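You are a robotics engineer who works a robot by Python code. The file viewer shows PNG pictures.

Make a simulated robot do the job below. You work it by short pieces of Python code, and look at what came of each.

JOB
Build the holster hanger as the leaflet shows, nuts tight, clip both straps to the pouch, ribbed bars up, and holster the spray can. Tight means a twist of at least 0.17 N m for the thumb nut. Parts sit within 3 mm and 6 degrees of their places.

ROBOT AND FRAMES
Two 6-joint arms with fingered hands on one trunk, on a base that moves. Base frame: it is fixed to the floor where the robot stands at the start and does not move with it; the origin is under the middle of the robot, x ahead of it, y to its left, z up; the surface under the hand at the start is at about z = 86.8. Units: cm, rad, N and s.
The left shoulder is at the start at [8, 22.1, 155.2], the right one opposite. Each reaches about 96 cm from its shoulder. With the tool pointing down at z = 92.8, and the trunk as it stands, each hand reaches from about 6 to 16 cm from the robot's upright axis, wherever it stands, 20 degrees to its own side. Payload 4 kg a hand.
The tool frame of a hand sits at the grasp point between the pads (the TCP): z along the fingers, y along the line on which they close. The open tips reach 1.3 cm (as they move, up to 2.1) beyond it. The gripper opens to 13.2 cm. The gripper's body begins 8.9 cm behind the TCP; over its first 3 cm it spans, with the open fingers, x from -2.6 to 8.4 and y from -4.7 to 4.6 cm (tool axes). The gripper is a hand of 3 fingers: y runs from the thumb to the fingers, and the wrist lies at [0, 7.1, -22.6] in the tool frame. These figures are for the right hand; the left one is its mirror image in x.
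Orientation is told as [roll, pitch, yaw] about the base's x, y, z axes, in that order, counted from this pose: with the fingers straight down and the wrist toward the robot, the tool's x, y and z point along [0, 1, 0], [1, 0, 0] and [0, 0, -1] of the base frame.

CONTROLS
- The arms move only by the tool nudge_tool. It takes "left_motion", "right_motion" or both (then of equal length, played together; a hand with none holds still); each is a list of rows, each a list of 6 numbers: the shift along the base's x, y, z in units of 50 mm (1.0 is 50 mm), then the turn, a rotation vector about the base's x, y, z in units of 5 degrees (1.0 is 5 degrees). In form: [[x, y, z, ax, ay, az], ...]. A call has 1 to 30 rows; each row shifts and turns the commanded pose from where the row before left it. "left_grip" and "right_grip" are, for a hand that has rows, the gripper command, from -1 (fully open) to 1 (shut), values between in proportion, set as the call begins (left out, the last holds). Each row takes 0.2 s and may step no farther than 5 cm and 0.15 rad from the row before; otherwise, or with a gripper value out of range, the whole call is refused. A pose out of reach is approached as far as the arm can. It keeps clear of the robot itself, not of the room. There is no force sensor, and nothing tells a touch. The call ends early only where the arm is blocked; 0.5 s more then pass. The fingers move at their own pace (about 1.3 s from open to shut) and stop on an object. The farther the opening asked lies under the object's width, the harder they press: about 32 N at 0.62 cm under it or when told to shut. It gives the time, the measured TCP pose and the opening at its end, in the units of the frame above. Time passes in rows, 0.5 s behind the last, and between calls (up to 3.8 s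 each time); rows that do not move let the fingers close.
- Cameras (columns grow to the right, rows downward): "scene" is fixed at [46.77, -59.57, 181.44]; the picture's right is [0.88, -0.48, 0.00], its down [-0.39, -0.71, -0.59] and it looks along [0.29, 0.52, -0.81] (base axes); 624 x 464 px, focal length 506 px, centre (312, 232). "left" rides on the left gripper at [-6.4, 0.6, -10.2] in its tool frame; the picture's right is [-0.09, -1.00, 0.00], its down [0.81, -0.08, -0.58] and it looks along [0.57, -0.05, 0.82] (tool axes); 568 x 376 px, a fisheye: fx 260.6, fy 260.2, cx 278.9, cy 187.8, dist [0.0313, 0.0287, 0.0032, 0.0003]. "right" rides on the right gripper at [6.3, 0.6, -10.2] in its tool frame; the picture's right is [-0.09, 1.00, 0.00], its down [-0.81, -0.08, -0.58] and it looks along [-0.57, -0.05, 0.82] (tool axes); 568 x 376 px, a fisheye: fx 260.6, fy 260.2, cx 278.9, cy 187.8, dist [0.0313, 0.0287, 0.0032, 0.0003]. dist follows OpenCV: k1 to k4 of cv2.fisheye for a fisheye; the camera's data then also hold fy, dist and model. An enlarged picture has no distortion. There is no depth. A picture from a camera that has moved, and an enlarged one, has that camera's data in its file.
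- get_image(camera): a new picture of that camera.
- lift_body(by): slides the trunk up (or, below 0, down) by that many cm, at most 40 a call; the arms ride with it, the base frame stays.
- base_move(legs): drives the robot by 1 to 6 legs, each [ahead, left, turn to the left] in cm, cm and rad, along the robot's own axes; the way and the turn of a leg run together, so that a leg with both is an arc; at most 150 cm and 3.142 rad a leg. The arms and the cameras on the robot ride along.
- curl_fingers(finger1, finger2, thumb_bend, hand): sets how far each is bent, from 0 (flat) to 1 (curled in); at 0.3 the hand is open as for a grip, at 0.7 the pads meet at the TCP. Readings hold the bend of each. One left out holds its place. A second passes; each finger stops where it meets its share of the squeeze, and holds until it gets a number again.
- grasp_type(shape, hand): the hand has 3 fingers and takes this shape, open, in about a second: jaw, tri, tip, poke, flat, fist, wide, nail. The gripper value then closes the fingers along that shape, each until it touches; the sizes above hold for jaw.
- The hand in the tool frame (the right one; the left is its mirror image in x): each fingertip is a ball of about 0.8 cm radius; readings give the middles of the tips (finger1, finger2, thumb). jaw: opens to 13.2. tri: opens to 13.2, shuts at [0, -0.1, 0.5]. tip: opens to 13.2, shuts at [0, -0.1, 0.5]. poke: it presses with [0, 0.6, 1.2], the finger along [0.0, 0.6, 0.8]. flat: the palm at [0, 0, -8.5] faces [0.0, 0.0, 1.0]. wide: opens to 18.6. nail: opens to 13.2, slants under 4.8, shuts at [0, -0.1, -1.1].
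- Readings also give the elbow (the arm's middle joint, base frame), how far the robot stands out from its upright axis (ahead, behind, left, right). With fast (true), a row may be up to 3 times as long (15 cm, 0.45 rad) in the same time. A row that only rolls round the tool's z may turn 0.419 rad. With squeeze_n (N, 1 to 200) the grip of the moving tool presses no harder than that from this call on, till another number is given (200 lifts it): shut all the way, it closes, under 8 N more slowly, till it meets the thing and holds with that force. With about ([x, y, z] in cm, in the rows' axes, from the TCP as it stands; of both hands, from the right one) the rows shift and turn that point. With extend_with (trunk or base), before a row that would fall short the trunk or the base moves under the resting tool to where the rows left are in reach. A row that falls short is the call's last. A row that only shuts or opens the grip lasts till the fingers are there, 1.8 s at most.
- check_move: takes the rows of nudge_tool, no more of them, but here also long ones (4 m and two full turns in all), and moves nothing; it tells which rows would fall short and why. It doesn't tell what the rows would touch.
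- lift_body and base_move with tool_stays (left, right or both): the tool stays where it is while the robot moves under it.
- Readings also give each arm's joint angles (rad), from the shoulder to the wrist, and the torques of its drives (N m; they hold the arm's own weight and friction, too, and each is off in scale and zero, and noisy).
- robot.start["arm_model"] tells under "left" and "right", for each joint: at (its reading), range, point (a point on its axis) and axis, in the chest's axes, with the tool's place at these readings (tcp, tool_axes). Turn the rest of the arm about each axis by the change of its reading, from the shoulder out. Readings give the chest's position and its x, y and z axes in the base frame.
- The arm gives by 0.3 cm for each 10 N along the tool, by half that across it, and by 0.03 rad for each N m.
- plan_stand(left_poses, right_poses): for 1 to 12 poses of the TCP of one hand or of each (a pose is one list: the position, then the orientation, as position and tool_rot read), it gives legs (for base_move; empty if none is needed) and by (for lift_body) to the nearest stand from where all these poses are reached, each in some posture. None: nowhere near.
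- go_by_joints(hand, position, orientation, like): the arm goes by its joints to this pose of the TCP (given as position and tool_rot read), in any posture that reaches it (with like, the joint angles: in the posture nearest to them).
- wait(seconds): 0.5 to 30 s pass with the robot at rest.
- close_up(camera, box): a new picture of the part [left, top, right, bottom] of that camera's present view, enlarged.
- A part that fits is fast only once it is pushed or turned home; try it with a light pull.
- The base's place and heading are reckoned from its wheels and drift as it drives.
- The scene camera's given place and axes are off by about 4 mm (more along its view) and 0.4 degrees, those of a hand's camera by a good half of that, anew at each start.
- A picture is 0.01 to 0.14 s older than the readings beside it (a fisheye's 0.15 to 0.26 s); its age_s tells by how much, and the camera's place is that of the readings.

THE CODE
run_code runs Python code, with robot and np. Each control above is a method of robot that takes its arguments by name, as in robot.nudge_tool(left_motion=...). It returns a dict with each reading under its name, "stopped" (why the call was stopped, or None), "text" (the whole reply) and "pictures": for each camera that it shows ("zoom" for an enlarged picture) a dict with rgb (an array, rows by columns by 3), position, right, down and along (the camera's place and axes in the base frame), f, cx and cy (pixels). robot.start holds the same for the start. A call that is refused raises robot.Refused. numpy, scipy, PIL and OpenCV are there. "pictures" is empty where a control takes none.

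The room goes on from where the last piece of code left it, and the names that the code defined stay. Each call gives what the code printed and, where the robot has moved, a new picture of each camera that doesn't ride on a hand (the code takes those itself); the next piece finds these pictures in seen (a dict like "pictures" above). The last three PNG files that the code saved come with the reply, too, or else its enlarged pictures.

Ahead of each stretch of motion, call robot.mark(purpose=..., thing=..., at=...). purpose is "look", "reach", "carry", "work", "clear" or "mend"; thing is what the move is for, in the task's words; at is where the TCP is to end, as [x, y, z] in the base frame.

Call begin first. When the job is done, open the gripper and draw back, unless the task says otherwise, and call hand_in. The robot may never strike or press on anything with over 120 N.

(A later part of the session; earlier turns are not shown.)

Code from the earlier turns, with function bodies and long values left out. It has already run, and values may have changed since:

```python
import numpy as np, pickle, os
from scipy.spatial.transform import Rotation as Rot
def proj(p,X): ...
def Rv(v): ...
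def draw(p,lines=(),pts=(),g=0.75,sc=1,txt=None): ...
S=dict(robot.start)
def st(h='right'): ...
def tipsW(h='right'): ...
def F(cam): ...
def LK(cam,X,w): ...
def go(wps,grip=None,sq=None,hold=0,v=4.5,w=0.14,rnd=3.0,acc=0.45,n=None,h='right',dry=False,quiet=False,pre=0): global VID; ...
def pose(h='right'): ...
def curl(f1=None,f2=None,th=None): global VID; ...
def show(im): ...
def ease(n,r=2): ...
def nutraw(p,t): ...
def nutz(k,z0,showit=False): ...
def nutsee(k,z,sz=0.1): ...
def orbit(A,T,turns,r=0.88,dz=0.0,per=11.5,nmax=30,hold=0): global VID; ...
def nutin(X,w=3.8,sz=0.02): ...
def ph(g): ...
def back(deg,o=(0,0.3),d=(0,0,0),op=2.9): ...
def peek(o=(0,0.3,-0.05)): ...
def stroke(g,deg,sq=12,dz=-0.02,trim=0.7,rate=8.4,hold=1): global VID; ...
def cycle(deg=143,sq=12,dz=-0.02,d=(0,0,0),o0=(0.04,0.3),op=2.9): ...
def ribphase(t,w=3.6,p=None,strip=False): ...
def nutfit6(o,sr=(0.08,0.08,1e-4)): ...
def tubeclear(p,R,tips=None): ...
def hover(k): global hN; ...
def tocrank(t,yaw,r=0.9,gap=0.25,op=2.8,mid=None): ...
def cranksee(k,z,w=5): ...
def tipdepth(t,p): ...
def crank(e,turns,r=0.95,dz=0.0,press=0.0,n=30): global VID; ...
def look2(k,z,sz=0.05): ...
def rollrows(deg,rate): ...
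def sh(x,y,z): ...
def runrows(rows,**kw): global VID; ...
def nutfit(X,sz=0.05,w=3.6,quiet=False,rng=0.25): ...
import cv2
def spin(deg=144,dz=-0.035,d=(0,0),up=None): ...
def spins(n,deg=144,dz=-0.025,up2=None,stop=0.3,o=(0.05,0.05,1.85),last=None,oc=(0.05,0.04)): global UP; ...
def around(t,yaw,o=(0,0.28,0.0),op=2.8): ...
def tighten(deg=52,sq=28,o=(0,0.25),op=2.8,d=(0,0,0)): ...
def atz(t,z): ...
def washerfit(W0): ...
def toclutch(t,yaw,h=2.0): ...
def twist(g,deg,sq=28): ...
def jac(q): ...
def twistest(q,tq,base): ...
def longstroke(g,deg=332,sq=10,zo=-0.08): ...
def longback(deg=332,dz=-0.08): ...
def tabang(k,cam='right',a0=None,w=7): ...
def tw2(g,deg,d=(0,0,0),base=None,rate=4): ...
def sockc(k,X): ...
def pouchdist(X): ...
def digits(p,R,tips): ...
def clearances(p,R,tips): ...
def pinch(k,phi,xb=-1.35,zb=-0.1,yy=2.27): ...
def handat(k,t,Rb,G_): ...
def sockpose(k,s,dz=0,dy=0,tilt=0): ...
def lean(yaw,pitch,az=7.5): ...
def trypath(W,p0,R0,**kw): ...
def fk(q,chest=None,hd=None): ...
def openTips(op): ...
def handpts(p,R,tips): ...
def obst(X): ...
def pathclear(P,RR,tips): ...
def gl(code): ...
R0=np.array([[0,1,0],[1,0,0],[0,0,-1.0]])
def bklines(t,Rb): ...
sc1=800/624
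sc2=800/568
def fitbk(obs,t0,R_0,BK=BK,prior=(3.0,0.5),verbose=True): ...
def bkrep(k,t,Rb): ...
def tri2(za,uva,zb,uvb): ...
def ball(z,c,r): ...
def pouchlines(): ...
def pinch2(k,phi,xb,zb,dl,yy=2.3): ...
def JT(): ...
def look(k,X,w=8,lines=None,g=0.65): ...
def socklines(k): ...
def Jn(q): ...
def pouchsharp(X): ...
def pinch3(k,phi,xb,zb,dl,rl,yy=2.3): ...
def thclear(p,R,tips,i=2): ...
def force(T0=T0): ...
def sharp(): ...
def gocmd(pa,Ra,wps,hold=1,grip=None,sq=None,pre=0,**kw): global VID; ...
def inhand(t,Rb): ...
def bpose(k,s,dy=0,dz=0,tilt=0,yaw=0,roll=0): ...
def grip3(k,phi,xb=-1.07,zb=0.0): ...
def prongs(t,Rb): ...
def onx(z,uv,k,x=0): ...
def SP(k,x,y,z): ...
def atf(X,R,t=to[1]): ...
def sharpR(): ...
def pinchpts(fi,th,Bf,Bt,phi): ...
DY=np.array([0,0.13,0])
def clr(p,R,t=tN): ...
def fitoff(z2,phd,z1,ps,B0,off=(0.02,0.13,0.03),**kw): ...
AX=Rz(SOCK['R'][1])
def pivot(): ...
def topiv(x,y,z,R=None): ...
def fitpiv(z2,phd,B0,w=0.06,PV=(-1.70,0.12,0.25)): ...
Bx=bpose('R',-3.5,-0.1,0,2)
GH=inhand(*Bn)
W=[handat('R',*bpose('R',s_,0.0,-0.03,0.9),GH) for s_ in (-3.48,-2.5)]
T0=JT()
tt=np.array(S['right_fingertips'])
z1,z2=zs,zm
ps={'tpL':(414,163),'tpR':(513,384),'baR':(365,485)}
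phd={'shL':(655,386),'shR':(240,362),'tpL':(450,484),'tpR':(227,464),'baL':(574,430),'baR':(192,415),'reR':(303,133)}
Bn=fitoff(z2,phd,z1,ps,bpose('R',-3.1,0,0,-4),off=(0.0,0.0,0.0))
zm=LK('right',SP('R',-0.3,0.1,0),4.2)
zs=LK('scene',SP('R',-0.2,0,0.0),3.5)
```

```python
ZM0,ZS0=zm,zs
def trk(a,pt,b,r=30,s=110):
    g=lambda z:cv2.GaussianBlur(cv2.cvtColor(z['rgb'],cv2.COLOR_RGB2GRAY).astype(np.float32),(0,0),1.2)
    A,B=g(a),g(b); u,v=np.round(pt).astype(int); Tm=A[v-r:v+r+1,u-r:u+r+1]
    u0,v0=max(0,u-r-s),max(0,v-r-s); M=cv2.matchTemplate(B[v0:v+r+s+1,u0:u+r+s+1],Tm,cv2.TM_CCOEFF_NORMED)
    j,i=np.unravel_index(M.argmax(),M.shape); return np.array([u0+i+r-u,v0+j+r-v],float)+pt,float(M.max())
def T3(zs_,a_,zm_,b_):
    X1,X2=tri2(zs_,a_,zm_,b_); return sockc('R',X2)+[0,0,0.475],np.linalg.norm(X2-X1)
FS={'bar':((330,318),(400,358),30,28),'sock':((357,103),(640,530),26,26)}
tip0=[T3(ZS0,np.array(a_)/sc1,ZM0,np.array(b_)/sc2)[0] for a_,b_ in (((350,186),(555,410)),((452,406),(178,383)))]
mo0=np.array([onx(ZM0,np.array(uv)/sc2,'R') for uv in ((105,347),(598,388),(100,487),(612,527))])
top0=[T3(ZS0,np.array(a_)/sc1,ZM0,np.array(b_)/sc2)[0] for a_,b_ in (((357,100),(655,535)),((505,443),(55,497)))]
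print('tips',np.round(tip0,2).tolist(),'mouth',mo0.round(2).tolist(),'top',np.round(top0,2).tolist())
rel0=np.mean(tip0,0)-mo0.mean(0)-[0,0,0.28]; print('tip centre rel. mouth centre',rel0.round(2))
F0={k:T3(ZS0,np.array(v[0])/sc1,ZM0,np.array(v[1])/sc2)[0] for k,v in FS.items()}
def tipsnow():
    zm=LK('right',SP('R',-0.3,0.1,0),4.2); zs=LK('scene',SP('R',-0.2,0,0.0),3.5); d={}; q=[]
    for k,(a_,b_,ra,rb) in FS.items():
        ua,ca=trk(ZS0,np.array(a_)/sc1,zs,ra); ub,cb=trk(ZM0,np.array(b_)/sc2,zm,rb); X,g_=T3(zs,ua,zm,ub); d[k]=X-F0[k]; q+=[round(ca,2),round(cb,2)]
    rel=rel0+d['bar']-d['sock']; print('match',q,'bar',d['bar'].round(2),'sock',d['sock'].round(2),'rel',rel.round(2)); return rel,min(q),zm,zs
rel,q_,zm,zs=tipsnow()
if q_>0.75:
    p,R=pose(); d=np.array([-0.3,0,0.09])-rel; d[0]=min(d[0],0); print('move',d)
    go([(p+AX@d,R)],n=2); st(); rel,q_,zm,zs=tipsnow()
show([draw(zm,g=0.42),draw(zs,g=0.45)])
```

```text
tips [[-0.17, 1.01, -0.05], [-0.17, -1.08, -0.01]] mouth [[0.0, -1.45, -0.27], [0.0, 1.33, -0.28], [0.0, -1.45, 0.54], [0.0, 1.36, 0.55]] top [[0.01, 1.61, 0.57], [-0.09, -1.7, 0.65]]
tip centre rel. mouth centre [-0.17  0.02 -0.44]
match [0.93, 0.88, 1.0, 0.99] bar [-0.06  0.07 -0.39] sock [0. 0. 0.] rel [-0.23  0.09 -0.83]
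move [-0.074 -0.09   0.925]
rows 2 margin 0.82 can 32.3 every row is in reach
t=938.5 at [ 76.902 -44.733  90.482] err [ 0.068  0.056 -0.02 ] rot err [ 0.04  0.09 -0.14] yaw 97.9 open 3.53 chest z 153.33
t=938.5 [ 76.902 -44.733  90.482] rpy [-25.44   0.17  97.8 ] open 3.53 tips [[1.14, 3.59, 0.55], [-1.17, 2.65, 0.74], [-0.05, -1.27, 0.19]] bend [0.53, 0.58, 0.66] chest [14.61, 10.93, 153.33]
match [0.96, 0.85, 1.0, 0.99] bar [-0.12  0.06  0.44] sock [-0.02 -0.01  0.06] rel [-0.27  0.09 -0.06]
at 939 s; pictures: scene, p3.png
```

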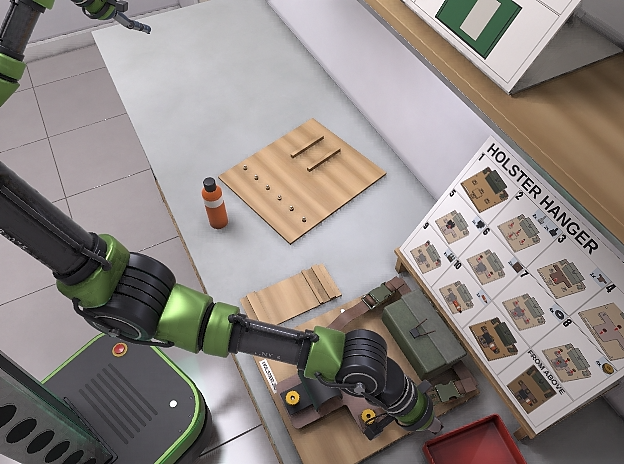

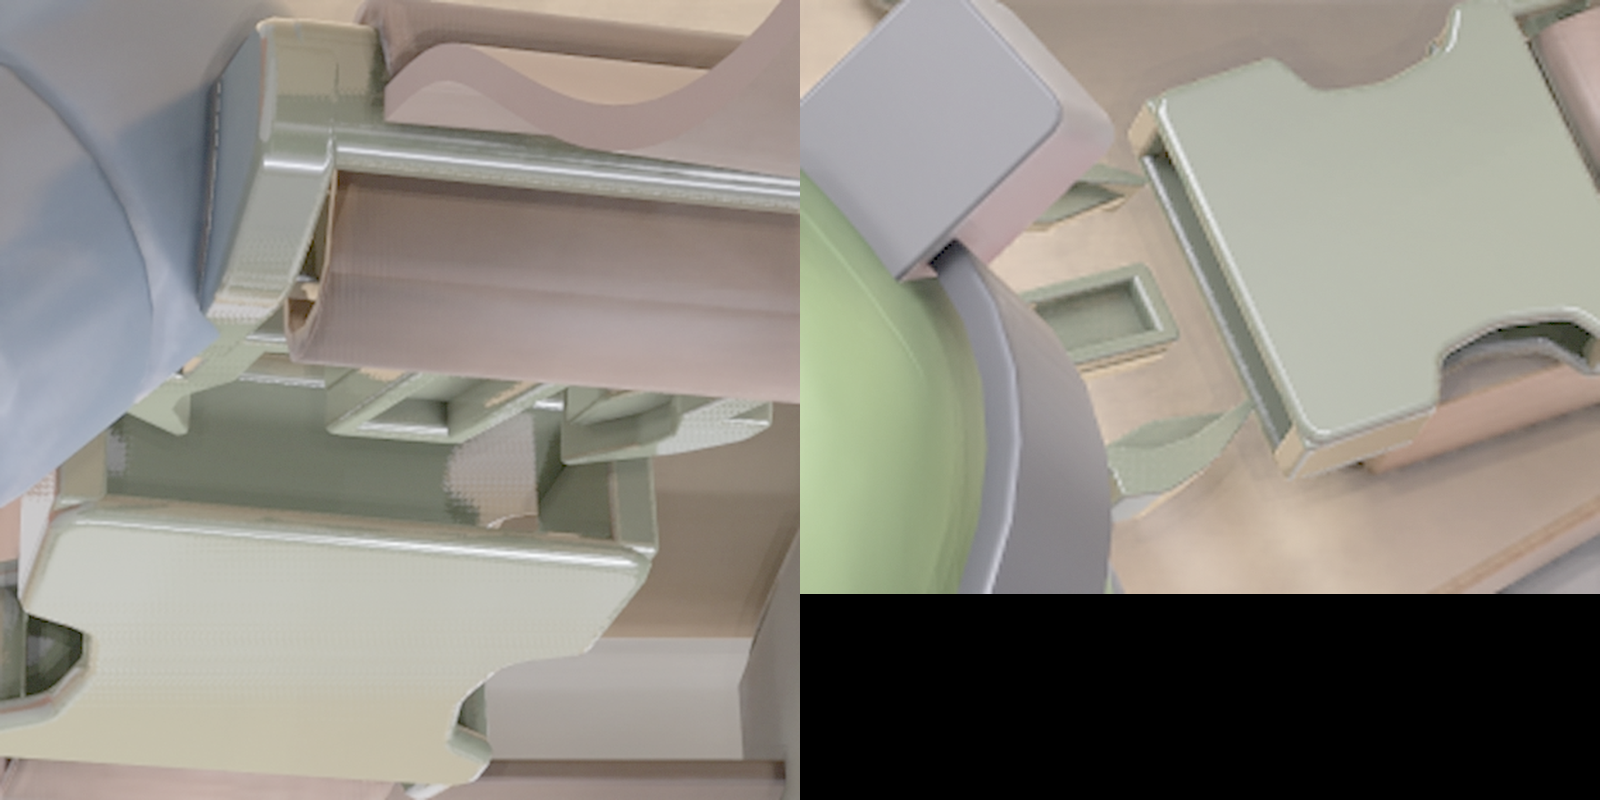

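```python
def rectif(z,C,Rr,hx,hy,res=0.01):
    xs=np.arange(-hx,hx+1e-9,res); ys=np.arange(-hy,hy+1e-9,res); Xg,Yg=np.meshgrid(xs,ys)
    P_=C+Xg.reshape(-1,1)*Rr[:,0]+Yg.reshape(-1,1)*Rr[:,1]; uv=proj(z,P_)-0.5
    g=cv2.cvtColor(z['rgb'],cv2.COLOR_RGB2GRAY).astype(np.float32)
    return cv2.GaussianBlur(cv2.remap(g,uv[:,0].reshape(Xg.shape).astype(np.float32),uv[:,1].reshape(Xg.shape).astype(np.float32),cv2.INTER_LINEAR,borderMode=cv2.BORDER_REPLICATE),(0,0),1.5)
def locate(Tm,z,C,Rr,hx,hy,sx,sy):
    M=cv2.matchTemplate(rectif(z,C,Rr,hx+sx,hy+sy),Tm,cv2.TM_CCOEFF_NORMED); j,i=np.unravel_index(M.argmax(),M.shape)
    X=C+(i*0.01-sx)*Rr[:,0]+(j*0.01-sy)*Rr[:,1]; return proj(z,X)[0],float(M.max())
Rref=bpose('R',0,0,0,-6.4,0,-1)[1]; barB=np.array([2.25,0,0.29]); Cbar=SP('R',-0.17,-0.035,-0.03)+Rref@(barB-[3.1,0,0.25]); Csock=SP('R',0.35,1.3,0.55)
TB=[rectif(z,Cbar,Rref,0.5,0.4) for z in (ZS0,ZM0)]; TS=[rectif(z,Csock,AX,0.45,0.45) for z in (ZS0,ZM0)]
rs_=lambda X:sockc('R',X)+[0,0,0.475]
v0=rs_(Cbar)-[-3.791,0.021,-0.109]; ANG0=np.degrees(np.arctan2(v0[2],v0[0]))+6.4; LEN0=np.hypot(v0[0],v0[2]); print('bar from pivot',ANG0,LEN0)
def tips2(pitch,zm=None,zs=None,pv=None,sx=0.9):
    if zm is None: zm=LK('right',SP('R',-0.4,0.1,0),4.6); zs=LK('scene',SP('R',-0.3,0,0.0),4.0); pv=pivot()
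    for it in range(2):
        a=np.radians(pitch+ANG0); C=SP('R',*(pv+[LEN0*np.cos(a),-0.05,LEN0*np.sin(a)])) if it==0 else SP('R',*Xb); Rr=bpose('R',0,0,0,pitch,0,-1)[1]
        s_=sx if it==0 else 0.25
        ua,ca=locate(TB[0],zs,C,Rr,0.5,0.4,s_,0.4); ub,cb=locate(TB[1],zm,C,Rr,0.5,0.4,s_,0.4); Xb,gap=T3(zs,ua,zm,ub)
        v=Xb-pv; pitch=np.degrees(np.arctan2(v[2],v[0]))-ANG0
    ua,cc=locate(TS[0],zs,Csock,AX,0.45,0.45,0.4,0.4); ub,cd=locate(TS[1],zm,Csock,AX,0.45,0.45,0.5,0.4); ds=T3(zs,ua,zm,ub)[0]-rs_(Csock)
    a=np.radians(pitch); rel=Xb+[0.85*np.cos(a)+0.29*np.sin(a),0,0.85*np.sin(a)-0.29*np.cos(a)]-[0,-0.055,0.135]-ds
    print('t=%.1f match'%S['time_s'],np.round([ca,cb,cc,cd],2),'gap %.2f pitch %.1f len %.2f'%(gap,pitch,np.hypot(v[0],v[2])),'sock',ds.round(2),'rel',rel.round(2))
    return rel,pitch,min(ca,cb,cc,cd),zm,zs
tips2(-6,ZM0,ZS0,np.array([-3.791,0.021,-0.109])); _,_,q_,_,_=tips2(-15,zm,zs,pivot())
p,R=pose(); R18=Rv(AX[:,1]*np.radians(8))@R; tN=np.array(S['right_fingertips'])
W=[topiv(-3.85,-0.05,2.7,R),topiv(-2.75,-0.05,2.8,R),topiv(-2.8,-0.05,0.25,R18),topiv(-3.85,-0.05,0.3,R18),topiv(-3.88,-0.05,-0.33,R18)]
print([(clr(*w,tN)[1],clearances(*w,tN)[-22:]) for w in W])
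ims=[]
if q_>0.5:
    robot.mark(purpose='mend',thing='strap buckle',at=W[-1][0].tolist())
    go(W,v=[1.1,1.1,0.8,0.7,0.5],w=0.06,rnd=[0.4,0.4,0.15,0.15],hold=1); st()
    rel,pit,q_,zm,zs=tips2(0); ims=[draw(zm,g=0.42),draw(zs,g=0.45)]
    entered=False
    for attempt in range(3):
        if q_<0.55 or abs(pit)>13 or not -0.9<rel[0]<0.1: print('stop: doubtful'); break
        if abs(rel[2]-0.1)>0.12 or abs(rel[1])>0.15:
            p,R=pose(); d=np.array([-0.3,0,0.2])-rel; d[0]=min(d[0],0); go([(p+AX@d,R)],n=2,hold=1,quiet=True); rel,pit,q_,zm,zs=tips2(pit)
            if q_<0.55 or abs(rel[2]-0.1)>0.25: continue
        p,R=pose(); d=np.array([0.36,0,0.08])-rel
        go([(p+AX@[0.25*d[0],d[1],d[2]],R),(p+AX@d,R)],n=3,rnd=0.05,hold=1,quiet=True); rel,pit,q_,zm,zs=tips2(pit)
        if rel[0]>0.17: entered=True; break
        p,R=pose(); go([(p+AX@[-0.35,0,0.1],R)],n=2,hold=1,quiet=True); rel,pit,q_,zm,zs=tips2(pit)
    print('entered',entered)
    if entered:
        p,R=pose(); dz=np.clip(-0.33-pivot()[2],-0.6,0.2); go([(p+AX@[1.3,0,dz],R)],v=0.35,hold=1); st(); print(pivot(),clr(*pose(),np.array(S['right_fingertips'])))
    ims+=[draw(LK('right',SP('R',-1.2,0.1,0),7),g=0.45),draw(LK('scene',SP('R',-0.8,0,0.1),6),g=0.5)]
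    show(ims)
```

```text
bar from pivot 10.790286615995079 2.7889388070143495
t=938.5 match [1. 1. 1. 1.] gap 0.00 pitch -6.3 len 2.78 sock [ 0.  0. -0.] rel [-0.2   0.02 -0.41]
t=938.5 match [0.93 0.81 1.   0.98] gap 0.05 pitch -15.6 len 2.71 sock [-0.01 -0.01  0.05] rel [-0.36  0.04 -0.12]
[(np.float64(2.15), ' board 3.22 cam z 96.9'), (np.float64(1.19), ' board 3.32 cam z 97.0'), (np.float64(1.23), ' board 1.12 cam z 96.0'), (np.float64(2.15), ' board 1.17 cam z 96.0'), (np.float64(2.17), ' board 0.54 cam z 95.4')]
rows 11 margin 0.82 can 32.2 every row is in reach
t=941.2 at [ 76.787 -44.781  89.413] err [-0.06   0.016 -0.005] rot err [-0.03  0.02 -0.08] yaw 97.6 open 4.09 chest z 153.36
t=941.2 [ 76.787 -44.781  89.413] rpy [-17.82  -2.52  97.63] open 4.09 tips [[1.14, 3.59, 0.55], [-1.2, 1.09, 0.36], [0.0, -1.87, 0.43]] bend [0.53, 0.7, 0.64] chest [14.67, 10.95, 153.36]
t=941.2 match [0.24 0.59 0.24 0.68] gap 0.25 pitch -4.4 len 3.07 sock [ 0.6  -0.28 -0.19] rel [-0.32  0.06 -0.28]
stop: doubtful
entered False
at 941 s; pictures: scene, p4.png
```

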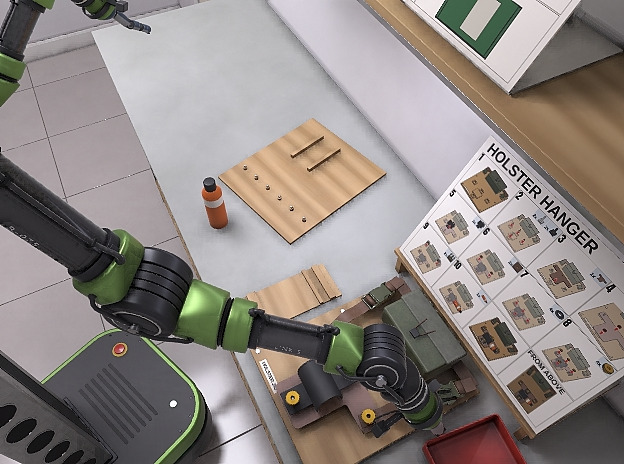

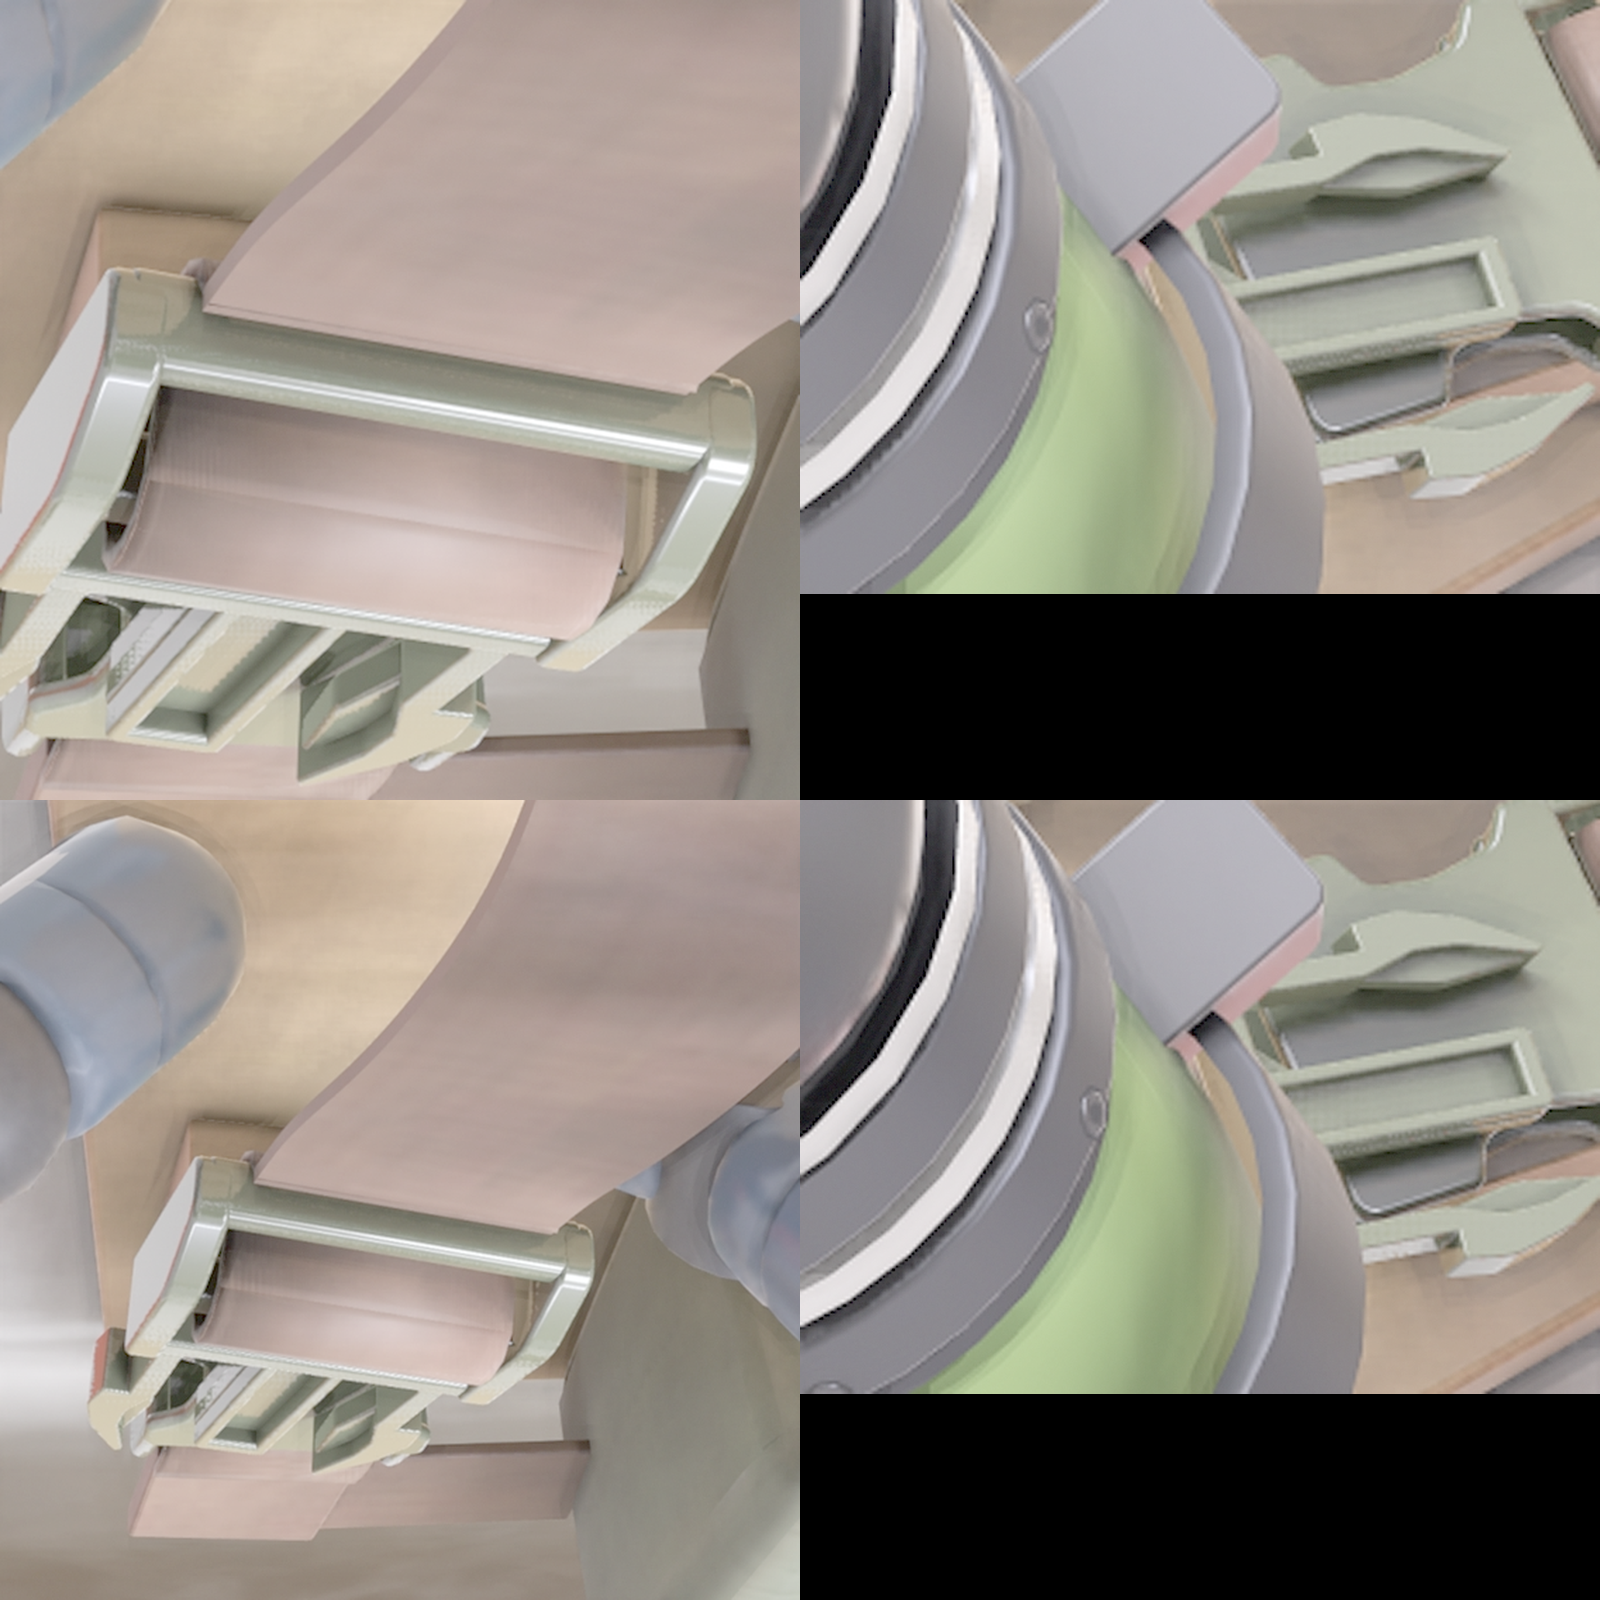

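```python
import inspect
st()
z1=LK('scene',SP('R',-1,0,0),14); z2=LK('right',SP('R',-1,0,0),14)
show([draw(z1,socklines('R')),draw(z2,socklines('R'))])
pf=F('scene'); show(draw(pf,sc=2))
pf=F('right'); show(draw(pf,sc=2))
```

```text
t=941.2 [ 76.787 -44.781  89.413] rpy [-17.82  -2.52  97.63] open 4.09 tips [[1.14, 3.59, 0.55], [-1.2, 1.09, 0.36], [0.0, -1.87, 0.43]] bend [0.53, 0.7, 0.64] chest [14.67, 10.95, 153.36]
at 941 s; pictures: p5.png, p6.png, p7.png
```

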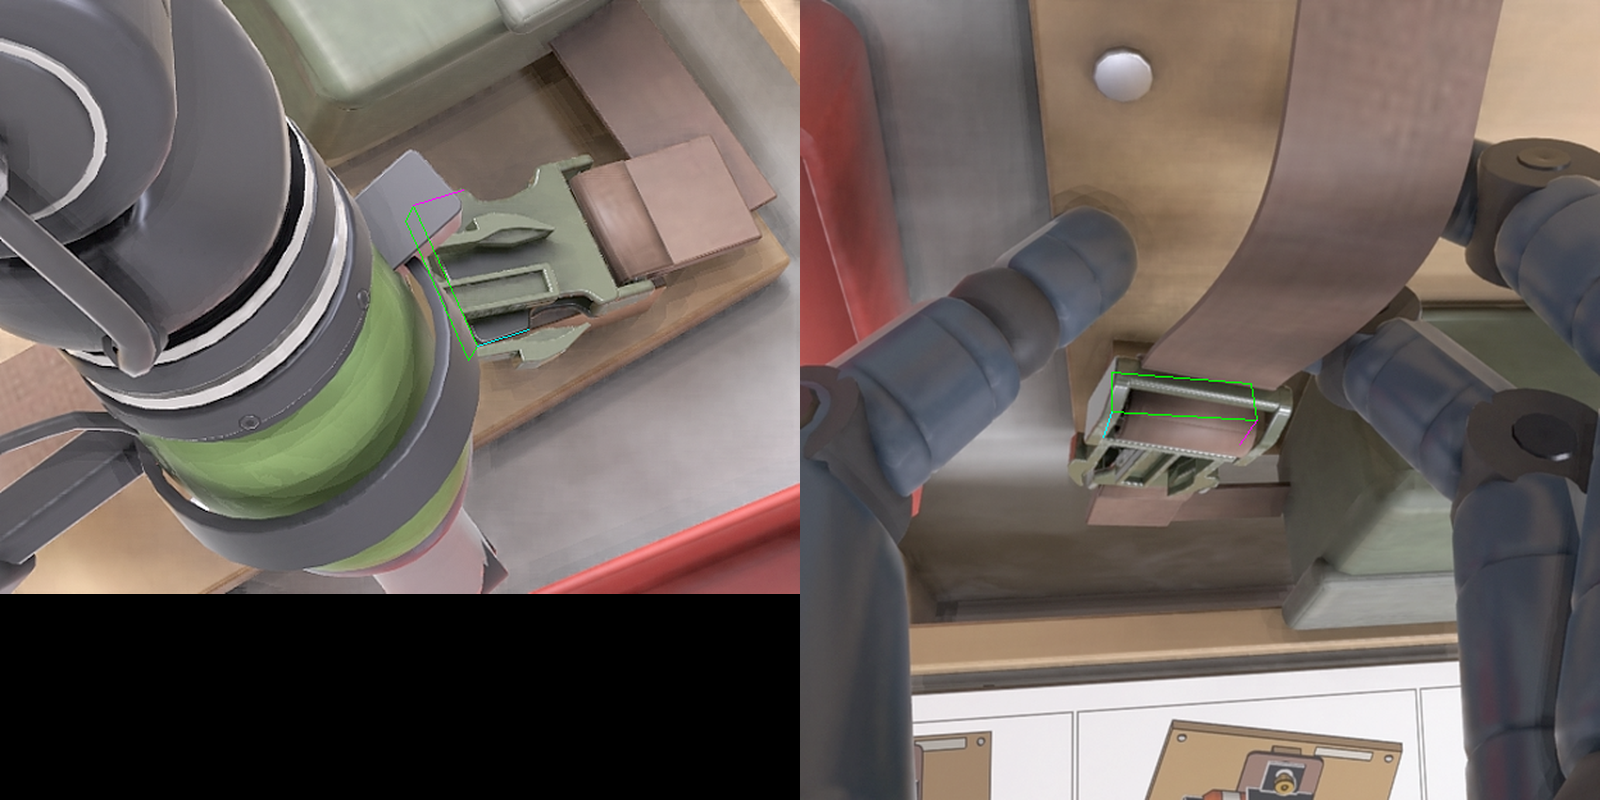

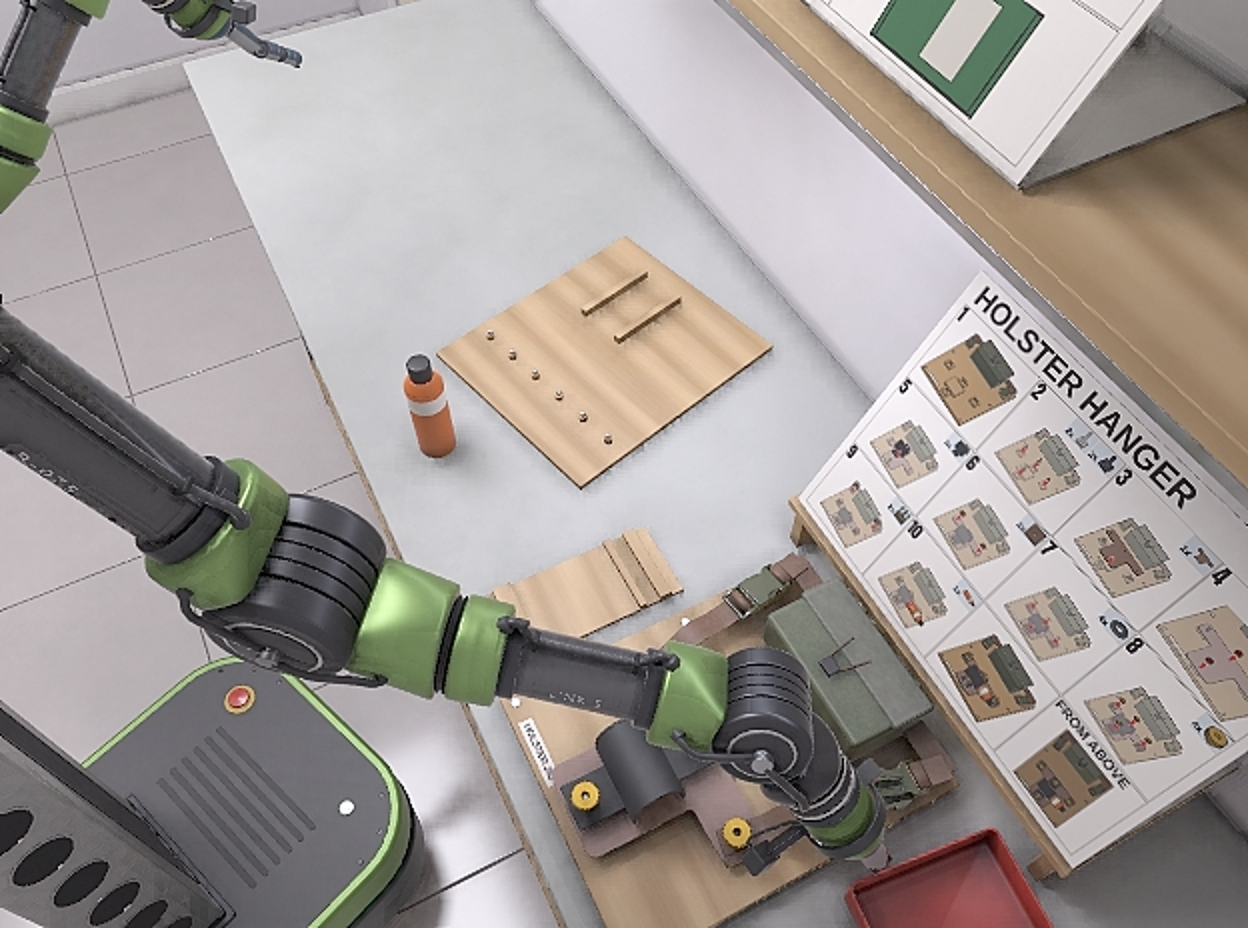

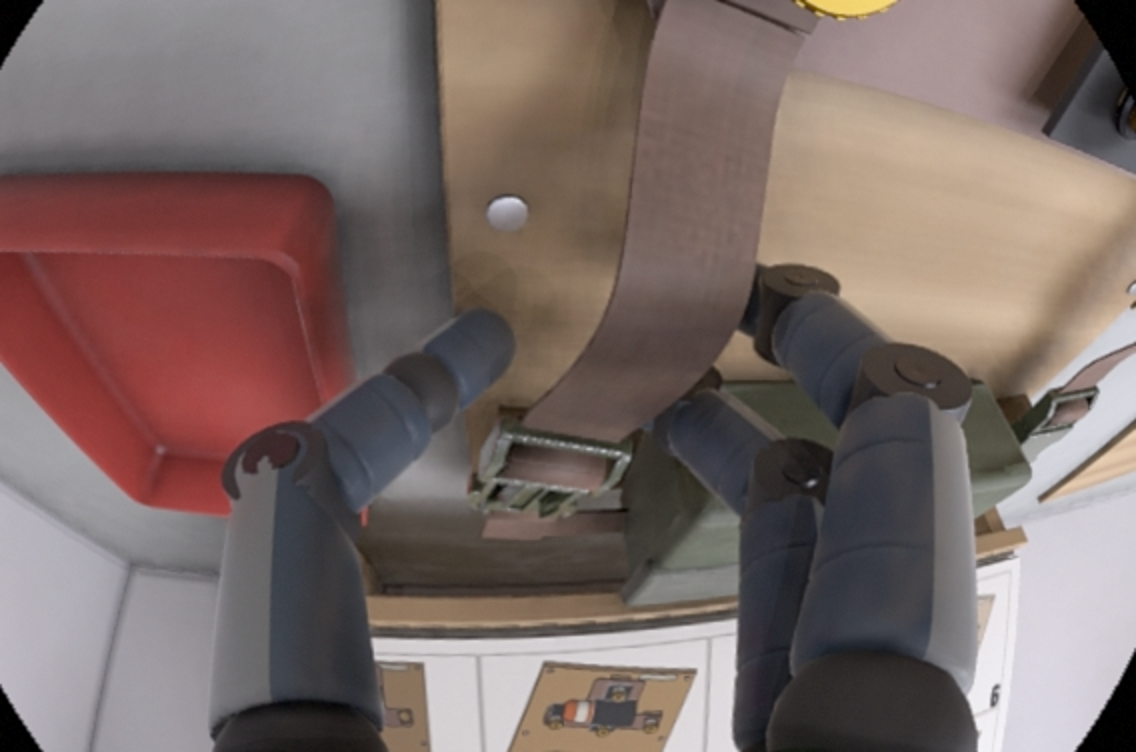

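```python
z1=LK('scene',SP('R',0.6,-0.5,0.9),7); z2=LK('right',SP('R',-1.6,-0.5,0.9),7)
B0=bpose('R',-0.6,-0.6,0.9,0,0,0)
i1=draw(z1,prongs(*B0)); i2=draw(z2,bklines(*B0))
print(z1['rgb'].shape,z2['rgb'].shape,sc1,sc2)
show([i1,i2]); show([draw(z1),draw(z2)])
print([ (sockc('R',t)+[0,0,0.475]).round(2) for t in tipsW()])
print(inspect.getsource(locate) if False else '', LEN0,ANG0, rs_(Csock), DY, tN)
```

```text
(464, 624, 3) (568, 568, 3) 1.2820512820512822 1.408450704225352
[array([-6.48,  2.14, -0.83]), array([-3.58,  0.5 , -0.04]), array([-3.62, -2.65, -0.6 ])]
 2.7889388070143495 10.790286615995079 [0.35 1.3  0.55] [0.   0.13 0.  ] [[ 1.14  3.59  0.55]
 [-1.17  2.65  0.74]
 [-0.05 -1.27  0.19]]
at 941 s; pictures: p8.png, p9.png
```

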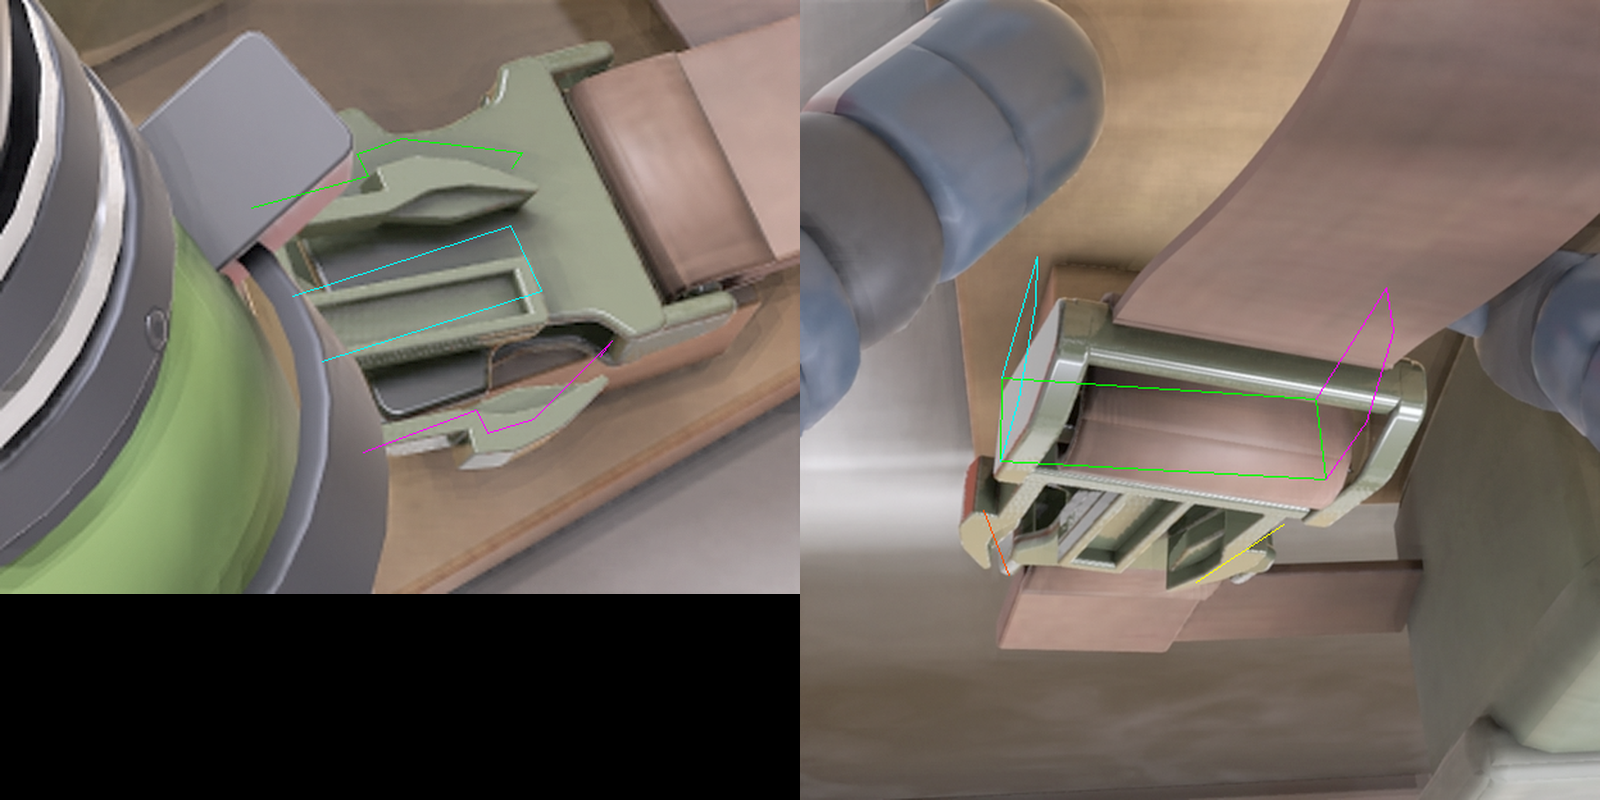

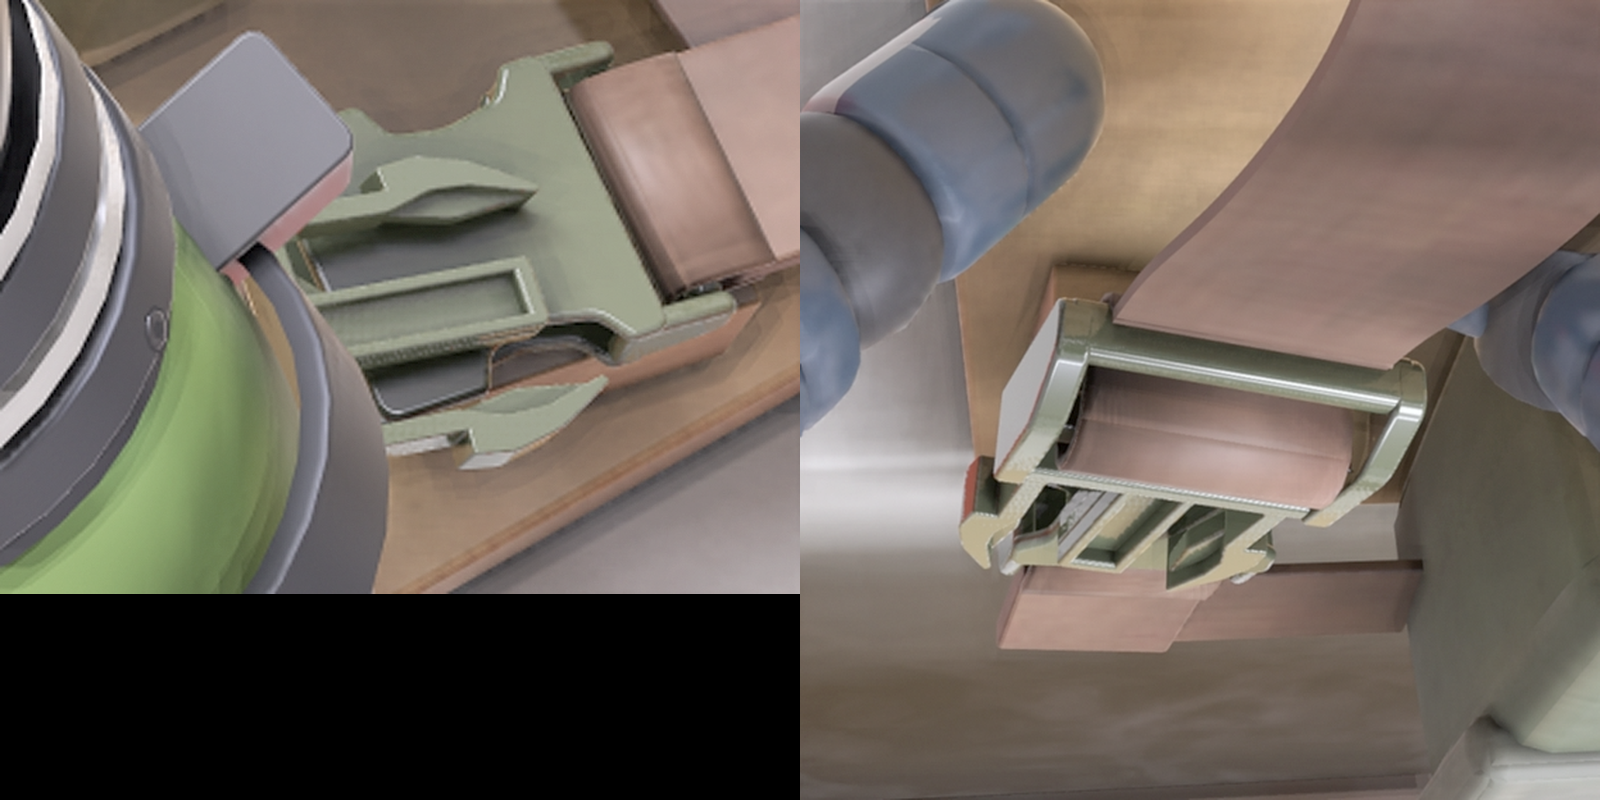

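```python
phd={'shL':(533,527),'shR':(197,476),'reL':(625,400),'reR':(262,338),'tpL':(368,590),'tpR':(190,568),'baR':(162,522)}
ps={'tpL':(537,188),'tpR':(607,377),'baL':(375,172),'baR':(472,452),'cL':(523,257),'cR':(548,322)}
BB=fitoff(z2,phd,z1,ps,B0); bkrep('R',*BB)
show([draw(z1,prongs(*BB)+bklines(*BB)),draw(z2,bklines(*BB)+prongs(*BB))])
for xb in (-1.0,-1.2,-1.42):
  for phi in (21,25):
    GH=pinchpts([-1.18,2.3,0.56],[0.02,-2.5,0.45],[xb,1.95,-0.04],[xb+0.04,-2.99,-0.09],phi)
    pg,Rg=handat('R',*BB,GH)
    tO=np.array([[1.14,3.59,0.55],[-1.17,2.9,0.62],[0,-2.9,0.45]])
    print(xb,phi,pg.round(2),Rot.from_matrix(Rg@R0.T).as_euler('xyz',degrees=True).round(1),clr(pg,Rg,tO),[(sockc('R',pg+Rg@t)+[0,0,0.475]).round(2) for t in tO])
```

```text
res [-5.3 -1.6 -2.8  2.6 -0.6 -0.7  0.1  0.8 -4.8 -0.8 -9.7  0.3  1.  -4.2 -0.4 -4.4 -1.8 -0.8 -0.7 -7.8 -1.1 -2.6 -3.1 -4.  -4.2 -2.8]
R shoulder rel. slot [-0.73 -0.68  1.25] roll 1.3 tilt -5.2 yaw -6.7 tips [array([2.46, 0.  , 0.99]), array([ 2.21, -2.08,  0.94])]
-1.0 21 [ 78.62 -45.3   91.1 ] [-16.1   0.7  85. ] [np.float64(1.95), np.float64(-0.05), np.float64(6.26)] [array([-3.87,  2.36,  0.69]), array([-1.57,  1.97,  1.27]), array([-1.98, -3.93,  1.18])]
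-1.0 25 [ 78.6  -45.3   91.05] [-20.    1.7  84.8] [np.float64(1.9), np.float64(-0.0), np.float64(6.26)] [array([-3.82,  2.36,  0.52]), array([-1.56,  1.97,  1.26]), array([-1.98, -3.93,  1.19])]
-1.2 21 [ 78.43 -45.24  91.12] [-16.1   0.7  85. ] [np.float64(2.14), np.float64(0.12), np.float64(6.26)] [array([-4.07,  2.38,  0.71]), array([-1.76,  1.99,  1.29]), array([-2.18, -3.91,  1.2 ])]
-1.2 25 [ 78.41 -45.23  91.07] [-20.    1.7  84.8] [np.float64(2.09), np.float64(0.17), np.float64(6.26)] [array([-4.02,  2.38,  0.54]), array([-1.76,  1.99,  1.28]), array([-2.18, -3.91,  1.21])]
-1.42 21 [ 78.23 -45.17  91.14] [-16.1   0.7  85. ] [np.float64(2.34), np.float64(0.32), np.float64(6.27)] [array([-4.29,  2.41,  0.73]), array([-1.98,  2.02,  1.31]), array([-2.39, -3.89,  1.22])]
-1.42 25 [ 78.21 -45.16  91.09] [-20.    1.7  84.8] [np.float64(2.29), np.float64(0.36), np.float64(6.27)] [array([-4.24,  2.41,  0.56]), array([-1.98,  2.02,  1.3 ]), array([-2.39, -3.89,  1.23])]
at 941 s; pictures: p10.png
```

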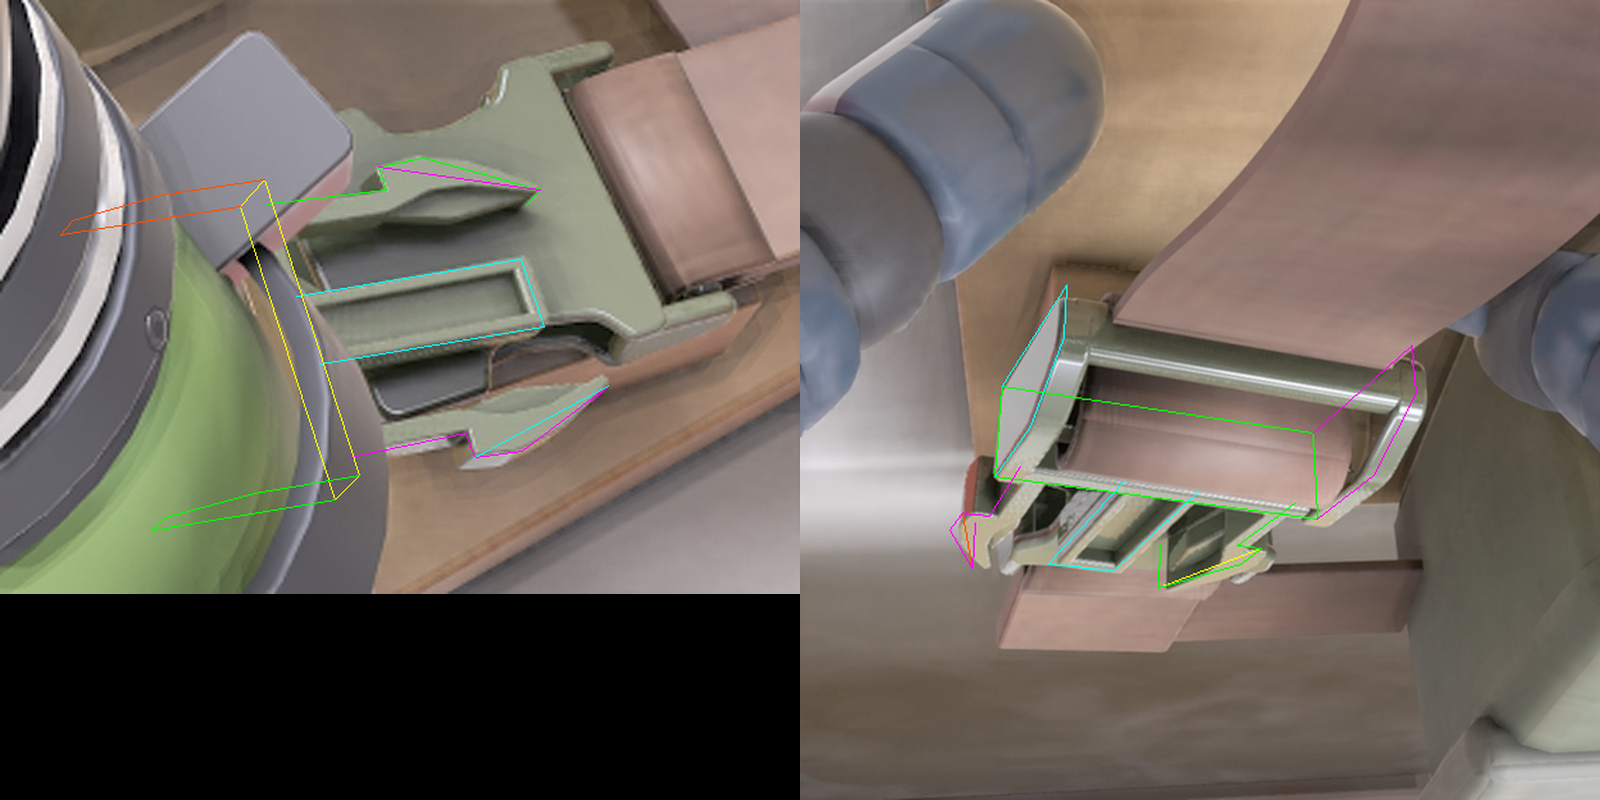

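```python
phd={'shL':(533,527),'shR':(197,476),'reL':(625,400),'reR':(262,338),'tpL':(368,590),'tpR':(190,568),'baR':(162,522)}
B1=fitbk([(z2,phd,sc2,0.02)],*B0); bkrep('R',*B1)
for off in [(0,0,0),(0.02,0.13,0.03),(0,0.25,0),(0,-0.1,0),(-0.1,0,0),(0.1,0,0)]:
    print(off); b=fitoff(z2,phd,z1,ps,B0,off=off); bkrep('R',*b)
for a,b in (('tpL','tpL'),('tpR','tpR'),('baR','baR')):
    X1,X2=tri2(z1,np.array(ps[a])/sc1,z2,np.array(phd[b])/sc2); print(a,sockc('R',X2)+[0,0,0.475],(X2-X1).round(2))
```

```text
res [-1.6 -1.4 -1.1  1.7  1.6  0.2 -1.4  0.9  1.3  1.  -3.5  1.4  4.6 -3.8]
R shoulder rel. slot [-1.08 -0.71  1.44] roll 2.4 tilt -6.7 yaw -5.0 tips [array([2.08, 0.07, 1.12]), array([ 1.89, -2.02,  1.04])]
(0, 0, 0)
res [-3.  -1.1 -1.4  2.7  0.3 -0.7 -0.2  0.7 -0.3  0.2 -5.5  1.   3.6 -3.8  0.1 -2.3 -0.1  1.3 -0.1 -4.5  1.3  0.8 -2.1 -1.5 -2.7 -0.3]
R shoulder rel. slot [-0.74 -0.64  1.25] roll 1.9 tilt -5.1 yaw -5.8 tips [array([2.44, 0.09, 1.01]), array([ 2.22, -2.  ,  0.94])]
(0.02, 0.13, 0.03)
res [-5.3 -1.6 -2.8  2.6 -0.6 -0.7  0.1  0.8 -4.8 -0.8 -9.7  0.3  1.  -4.2 -0.4 -4.4 -1.8 -0.8 -0.7 -7.8 -1.1 -2.6 -3.1 -4.  -4.2 -2.8]
R shoulder rel. slot [-0.73 -0.68  1.25] roll 1.3 tilt -5.2 yaw -6.7 tips [array([2.46, 0.  , 0.99]), array([ 2.21, -2.08,  0.94])]
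(0, 0.25, 0)
res [ -7.8  -2.   -3.6   2.4  -2.1  -0.5   0.6   1.1  -8.7  -1.5 -12.8  -0.2  -0.8  -4.5  -0.9  -6.   -3.4  -2.5  -1.3 -10.4  -3.3  -5.4  -4.1  -6.   -5.5  -4.8]
R shoulder rel. slot [-0.67 -0.69  1.21] roll 0.9 tilt -5.2 yaw -7.5 tips [array([ 2.53, -0.05,  0.95]), array([ 2.26, -2.14,  0.91])]
(0, -0.1, 0)
res [-1.2 -0.7 -0.6  2.8  1.2 -0.7 -0.5  0.6  3.1  0.9 -2.6  1.5  5.4 -3.5  0.5 -0.8  1.2  2.8  0.3 -2.1  3.1  3.3 -1.3  0.2 -1.6  1.4]
R shoulder rel. slot [-0.77 -0.62  1.27] roll 2.3 tilt -5.0 yaw -5.1 tips [array([2.4 , 0.15, 1.04]), array([ 2.21, -1.94,  0.96])]
(-0.1, 0, 0)
res [-3.7 -1.1 -0.7  2.7 -0.9 -0.5  0.3  0.9 -0.3  0.5 -4.8  1.2  4.4 -3.8  0.1 -2.1 -0.1  1.5 -0.2 -4.2  1.2  1.1 -2.1 -1.3 -2.8 -0.1]
R shoulder rel. slot [-0.63 -0.62  1.2 ] roll 2.0 tilt -4.8 yaw -5.8 tips [array([2.55, 0.12, 0.97]), array([ 2.34, -1.97,  0.9 ])]
(0.1, 0, 0)
res [-2.3 -1.1 -2.1  2.8  1.4 -0.9 -0.6  0.5 -0.3 -0.1 -6.2  0.8  2.7 -3.8  0.1 -2.5 -0.   1.2 -0.1 -4.8  1.4  0.5 -2.  -1.7 -2.6 -0.6]
R shoulder rel. slot [-0.85 -0.67  1.3 ] roll 1.8 tilt -5.3 yaw -5.8 tips [array([2.33, 0.06, 1.05]), array([ 2.11, -2.02,  0.99])]
tpL [2.43  0.107 1.273] [0.   0.05 0.01]
tpR [ 2.275 -1.929  1.155] [0.01 0.07 0.01]
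baR [ 0.406 -2.444  1.479] [-0.01 -0.07 -0.02]
at 941 s; pictures: none, as the robot has not moved
```

```python
robot.mark(purpose='mend',thing='strap buckle',at=[78.3,-45.0,91.0])
curl(f2=0.585,th=0.578)
z1=LK('scene',SP('R',0.6,-0.5,0.9),7); z2=LK('right',SP('R',-1.6,-0.5,0.9),7)
BB=fitoff(z2,phd,z1,ps,B0,off=(0,-0.03,0),verbose=False)
show([draw(z1,prongs(*BB)),draw(z2,bklines(*BB))]); show([draw(z1),draw(z2)])
print([ (sockc('R',t)+[0,0,0.475]).round(2) for t in tipsW()])
```

```text
t=942.1 [ 76.783 -44.776  89.413] rpy [-17.82  -2.52  97.63] open 5.25 tips [[1.14, 3.59, 0.55], [-1.25, 2.69, 0.55], [-0.05, -3.2, 0.4]] bend [0.53, 0.58, 0.57] chest [14.65, 10.96, 153.36]
[array([-6.49,  2.14, -0.83]), array([-4.03,  2.04, -0.13]), array([-3.13, -3.88, -0.62])]
at 942 s; pictures: scene, p11.png, p0.png
```

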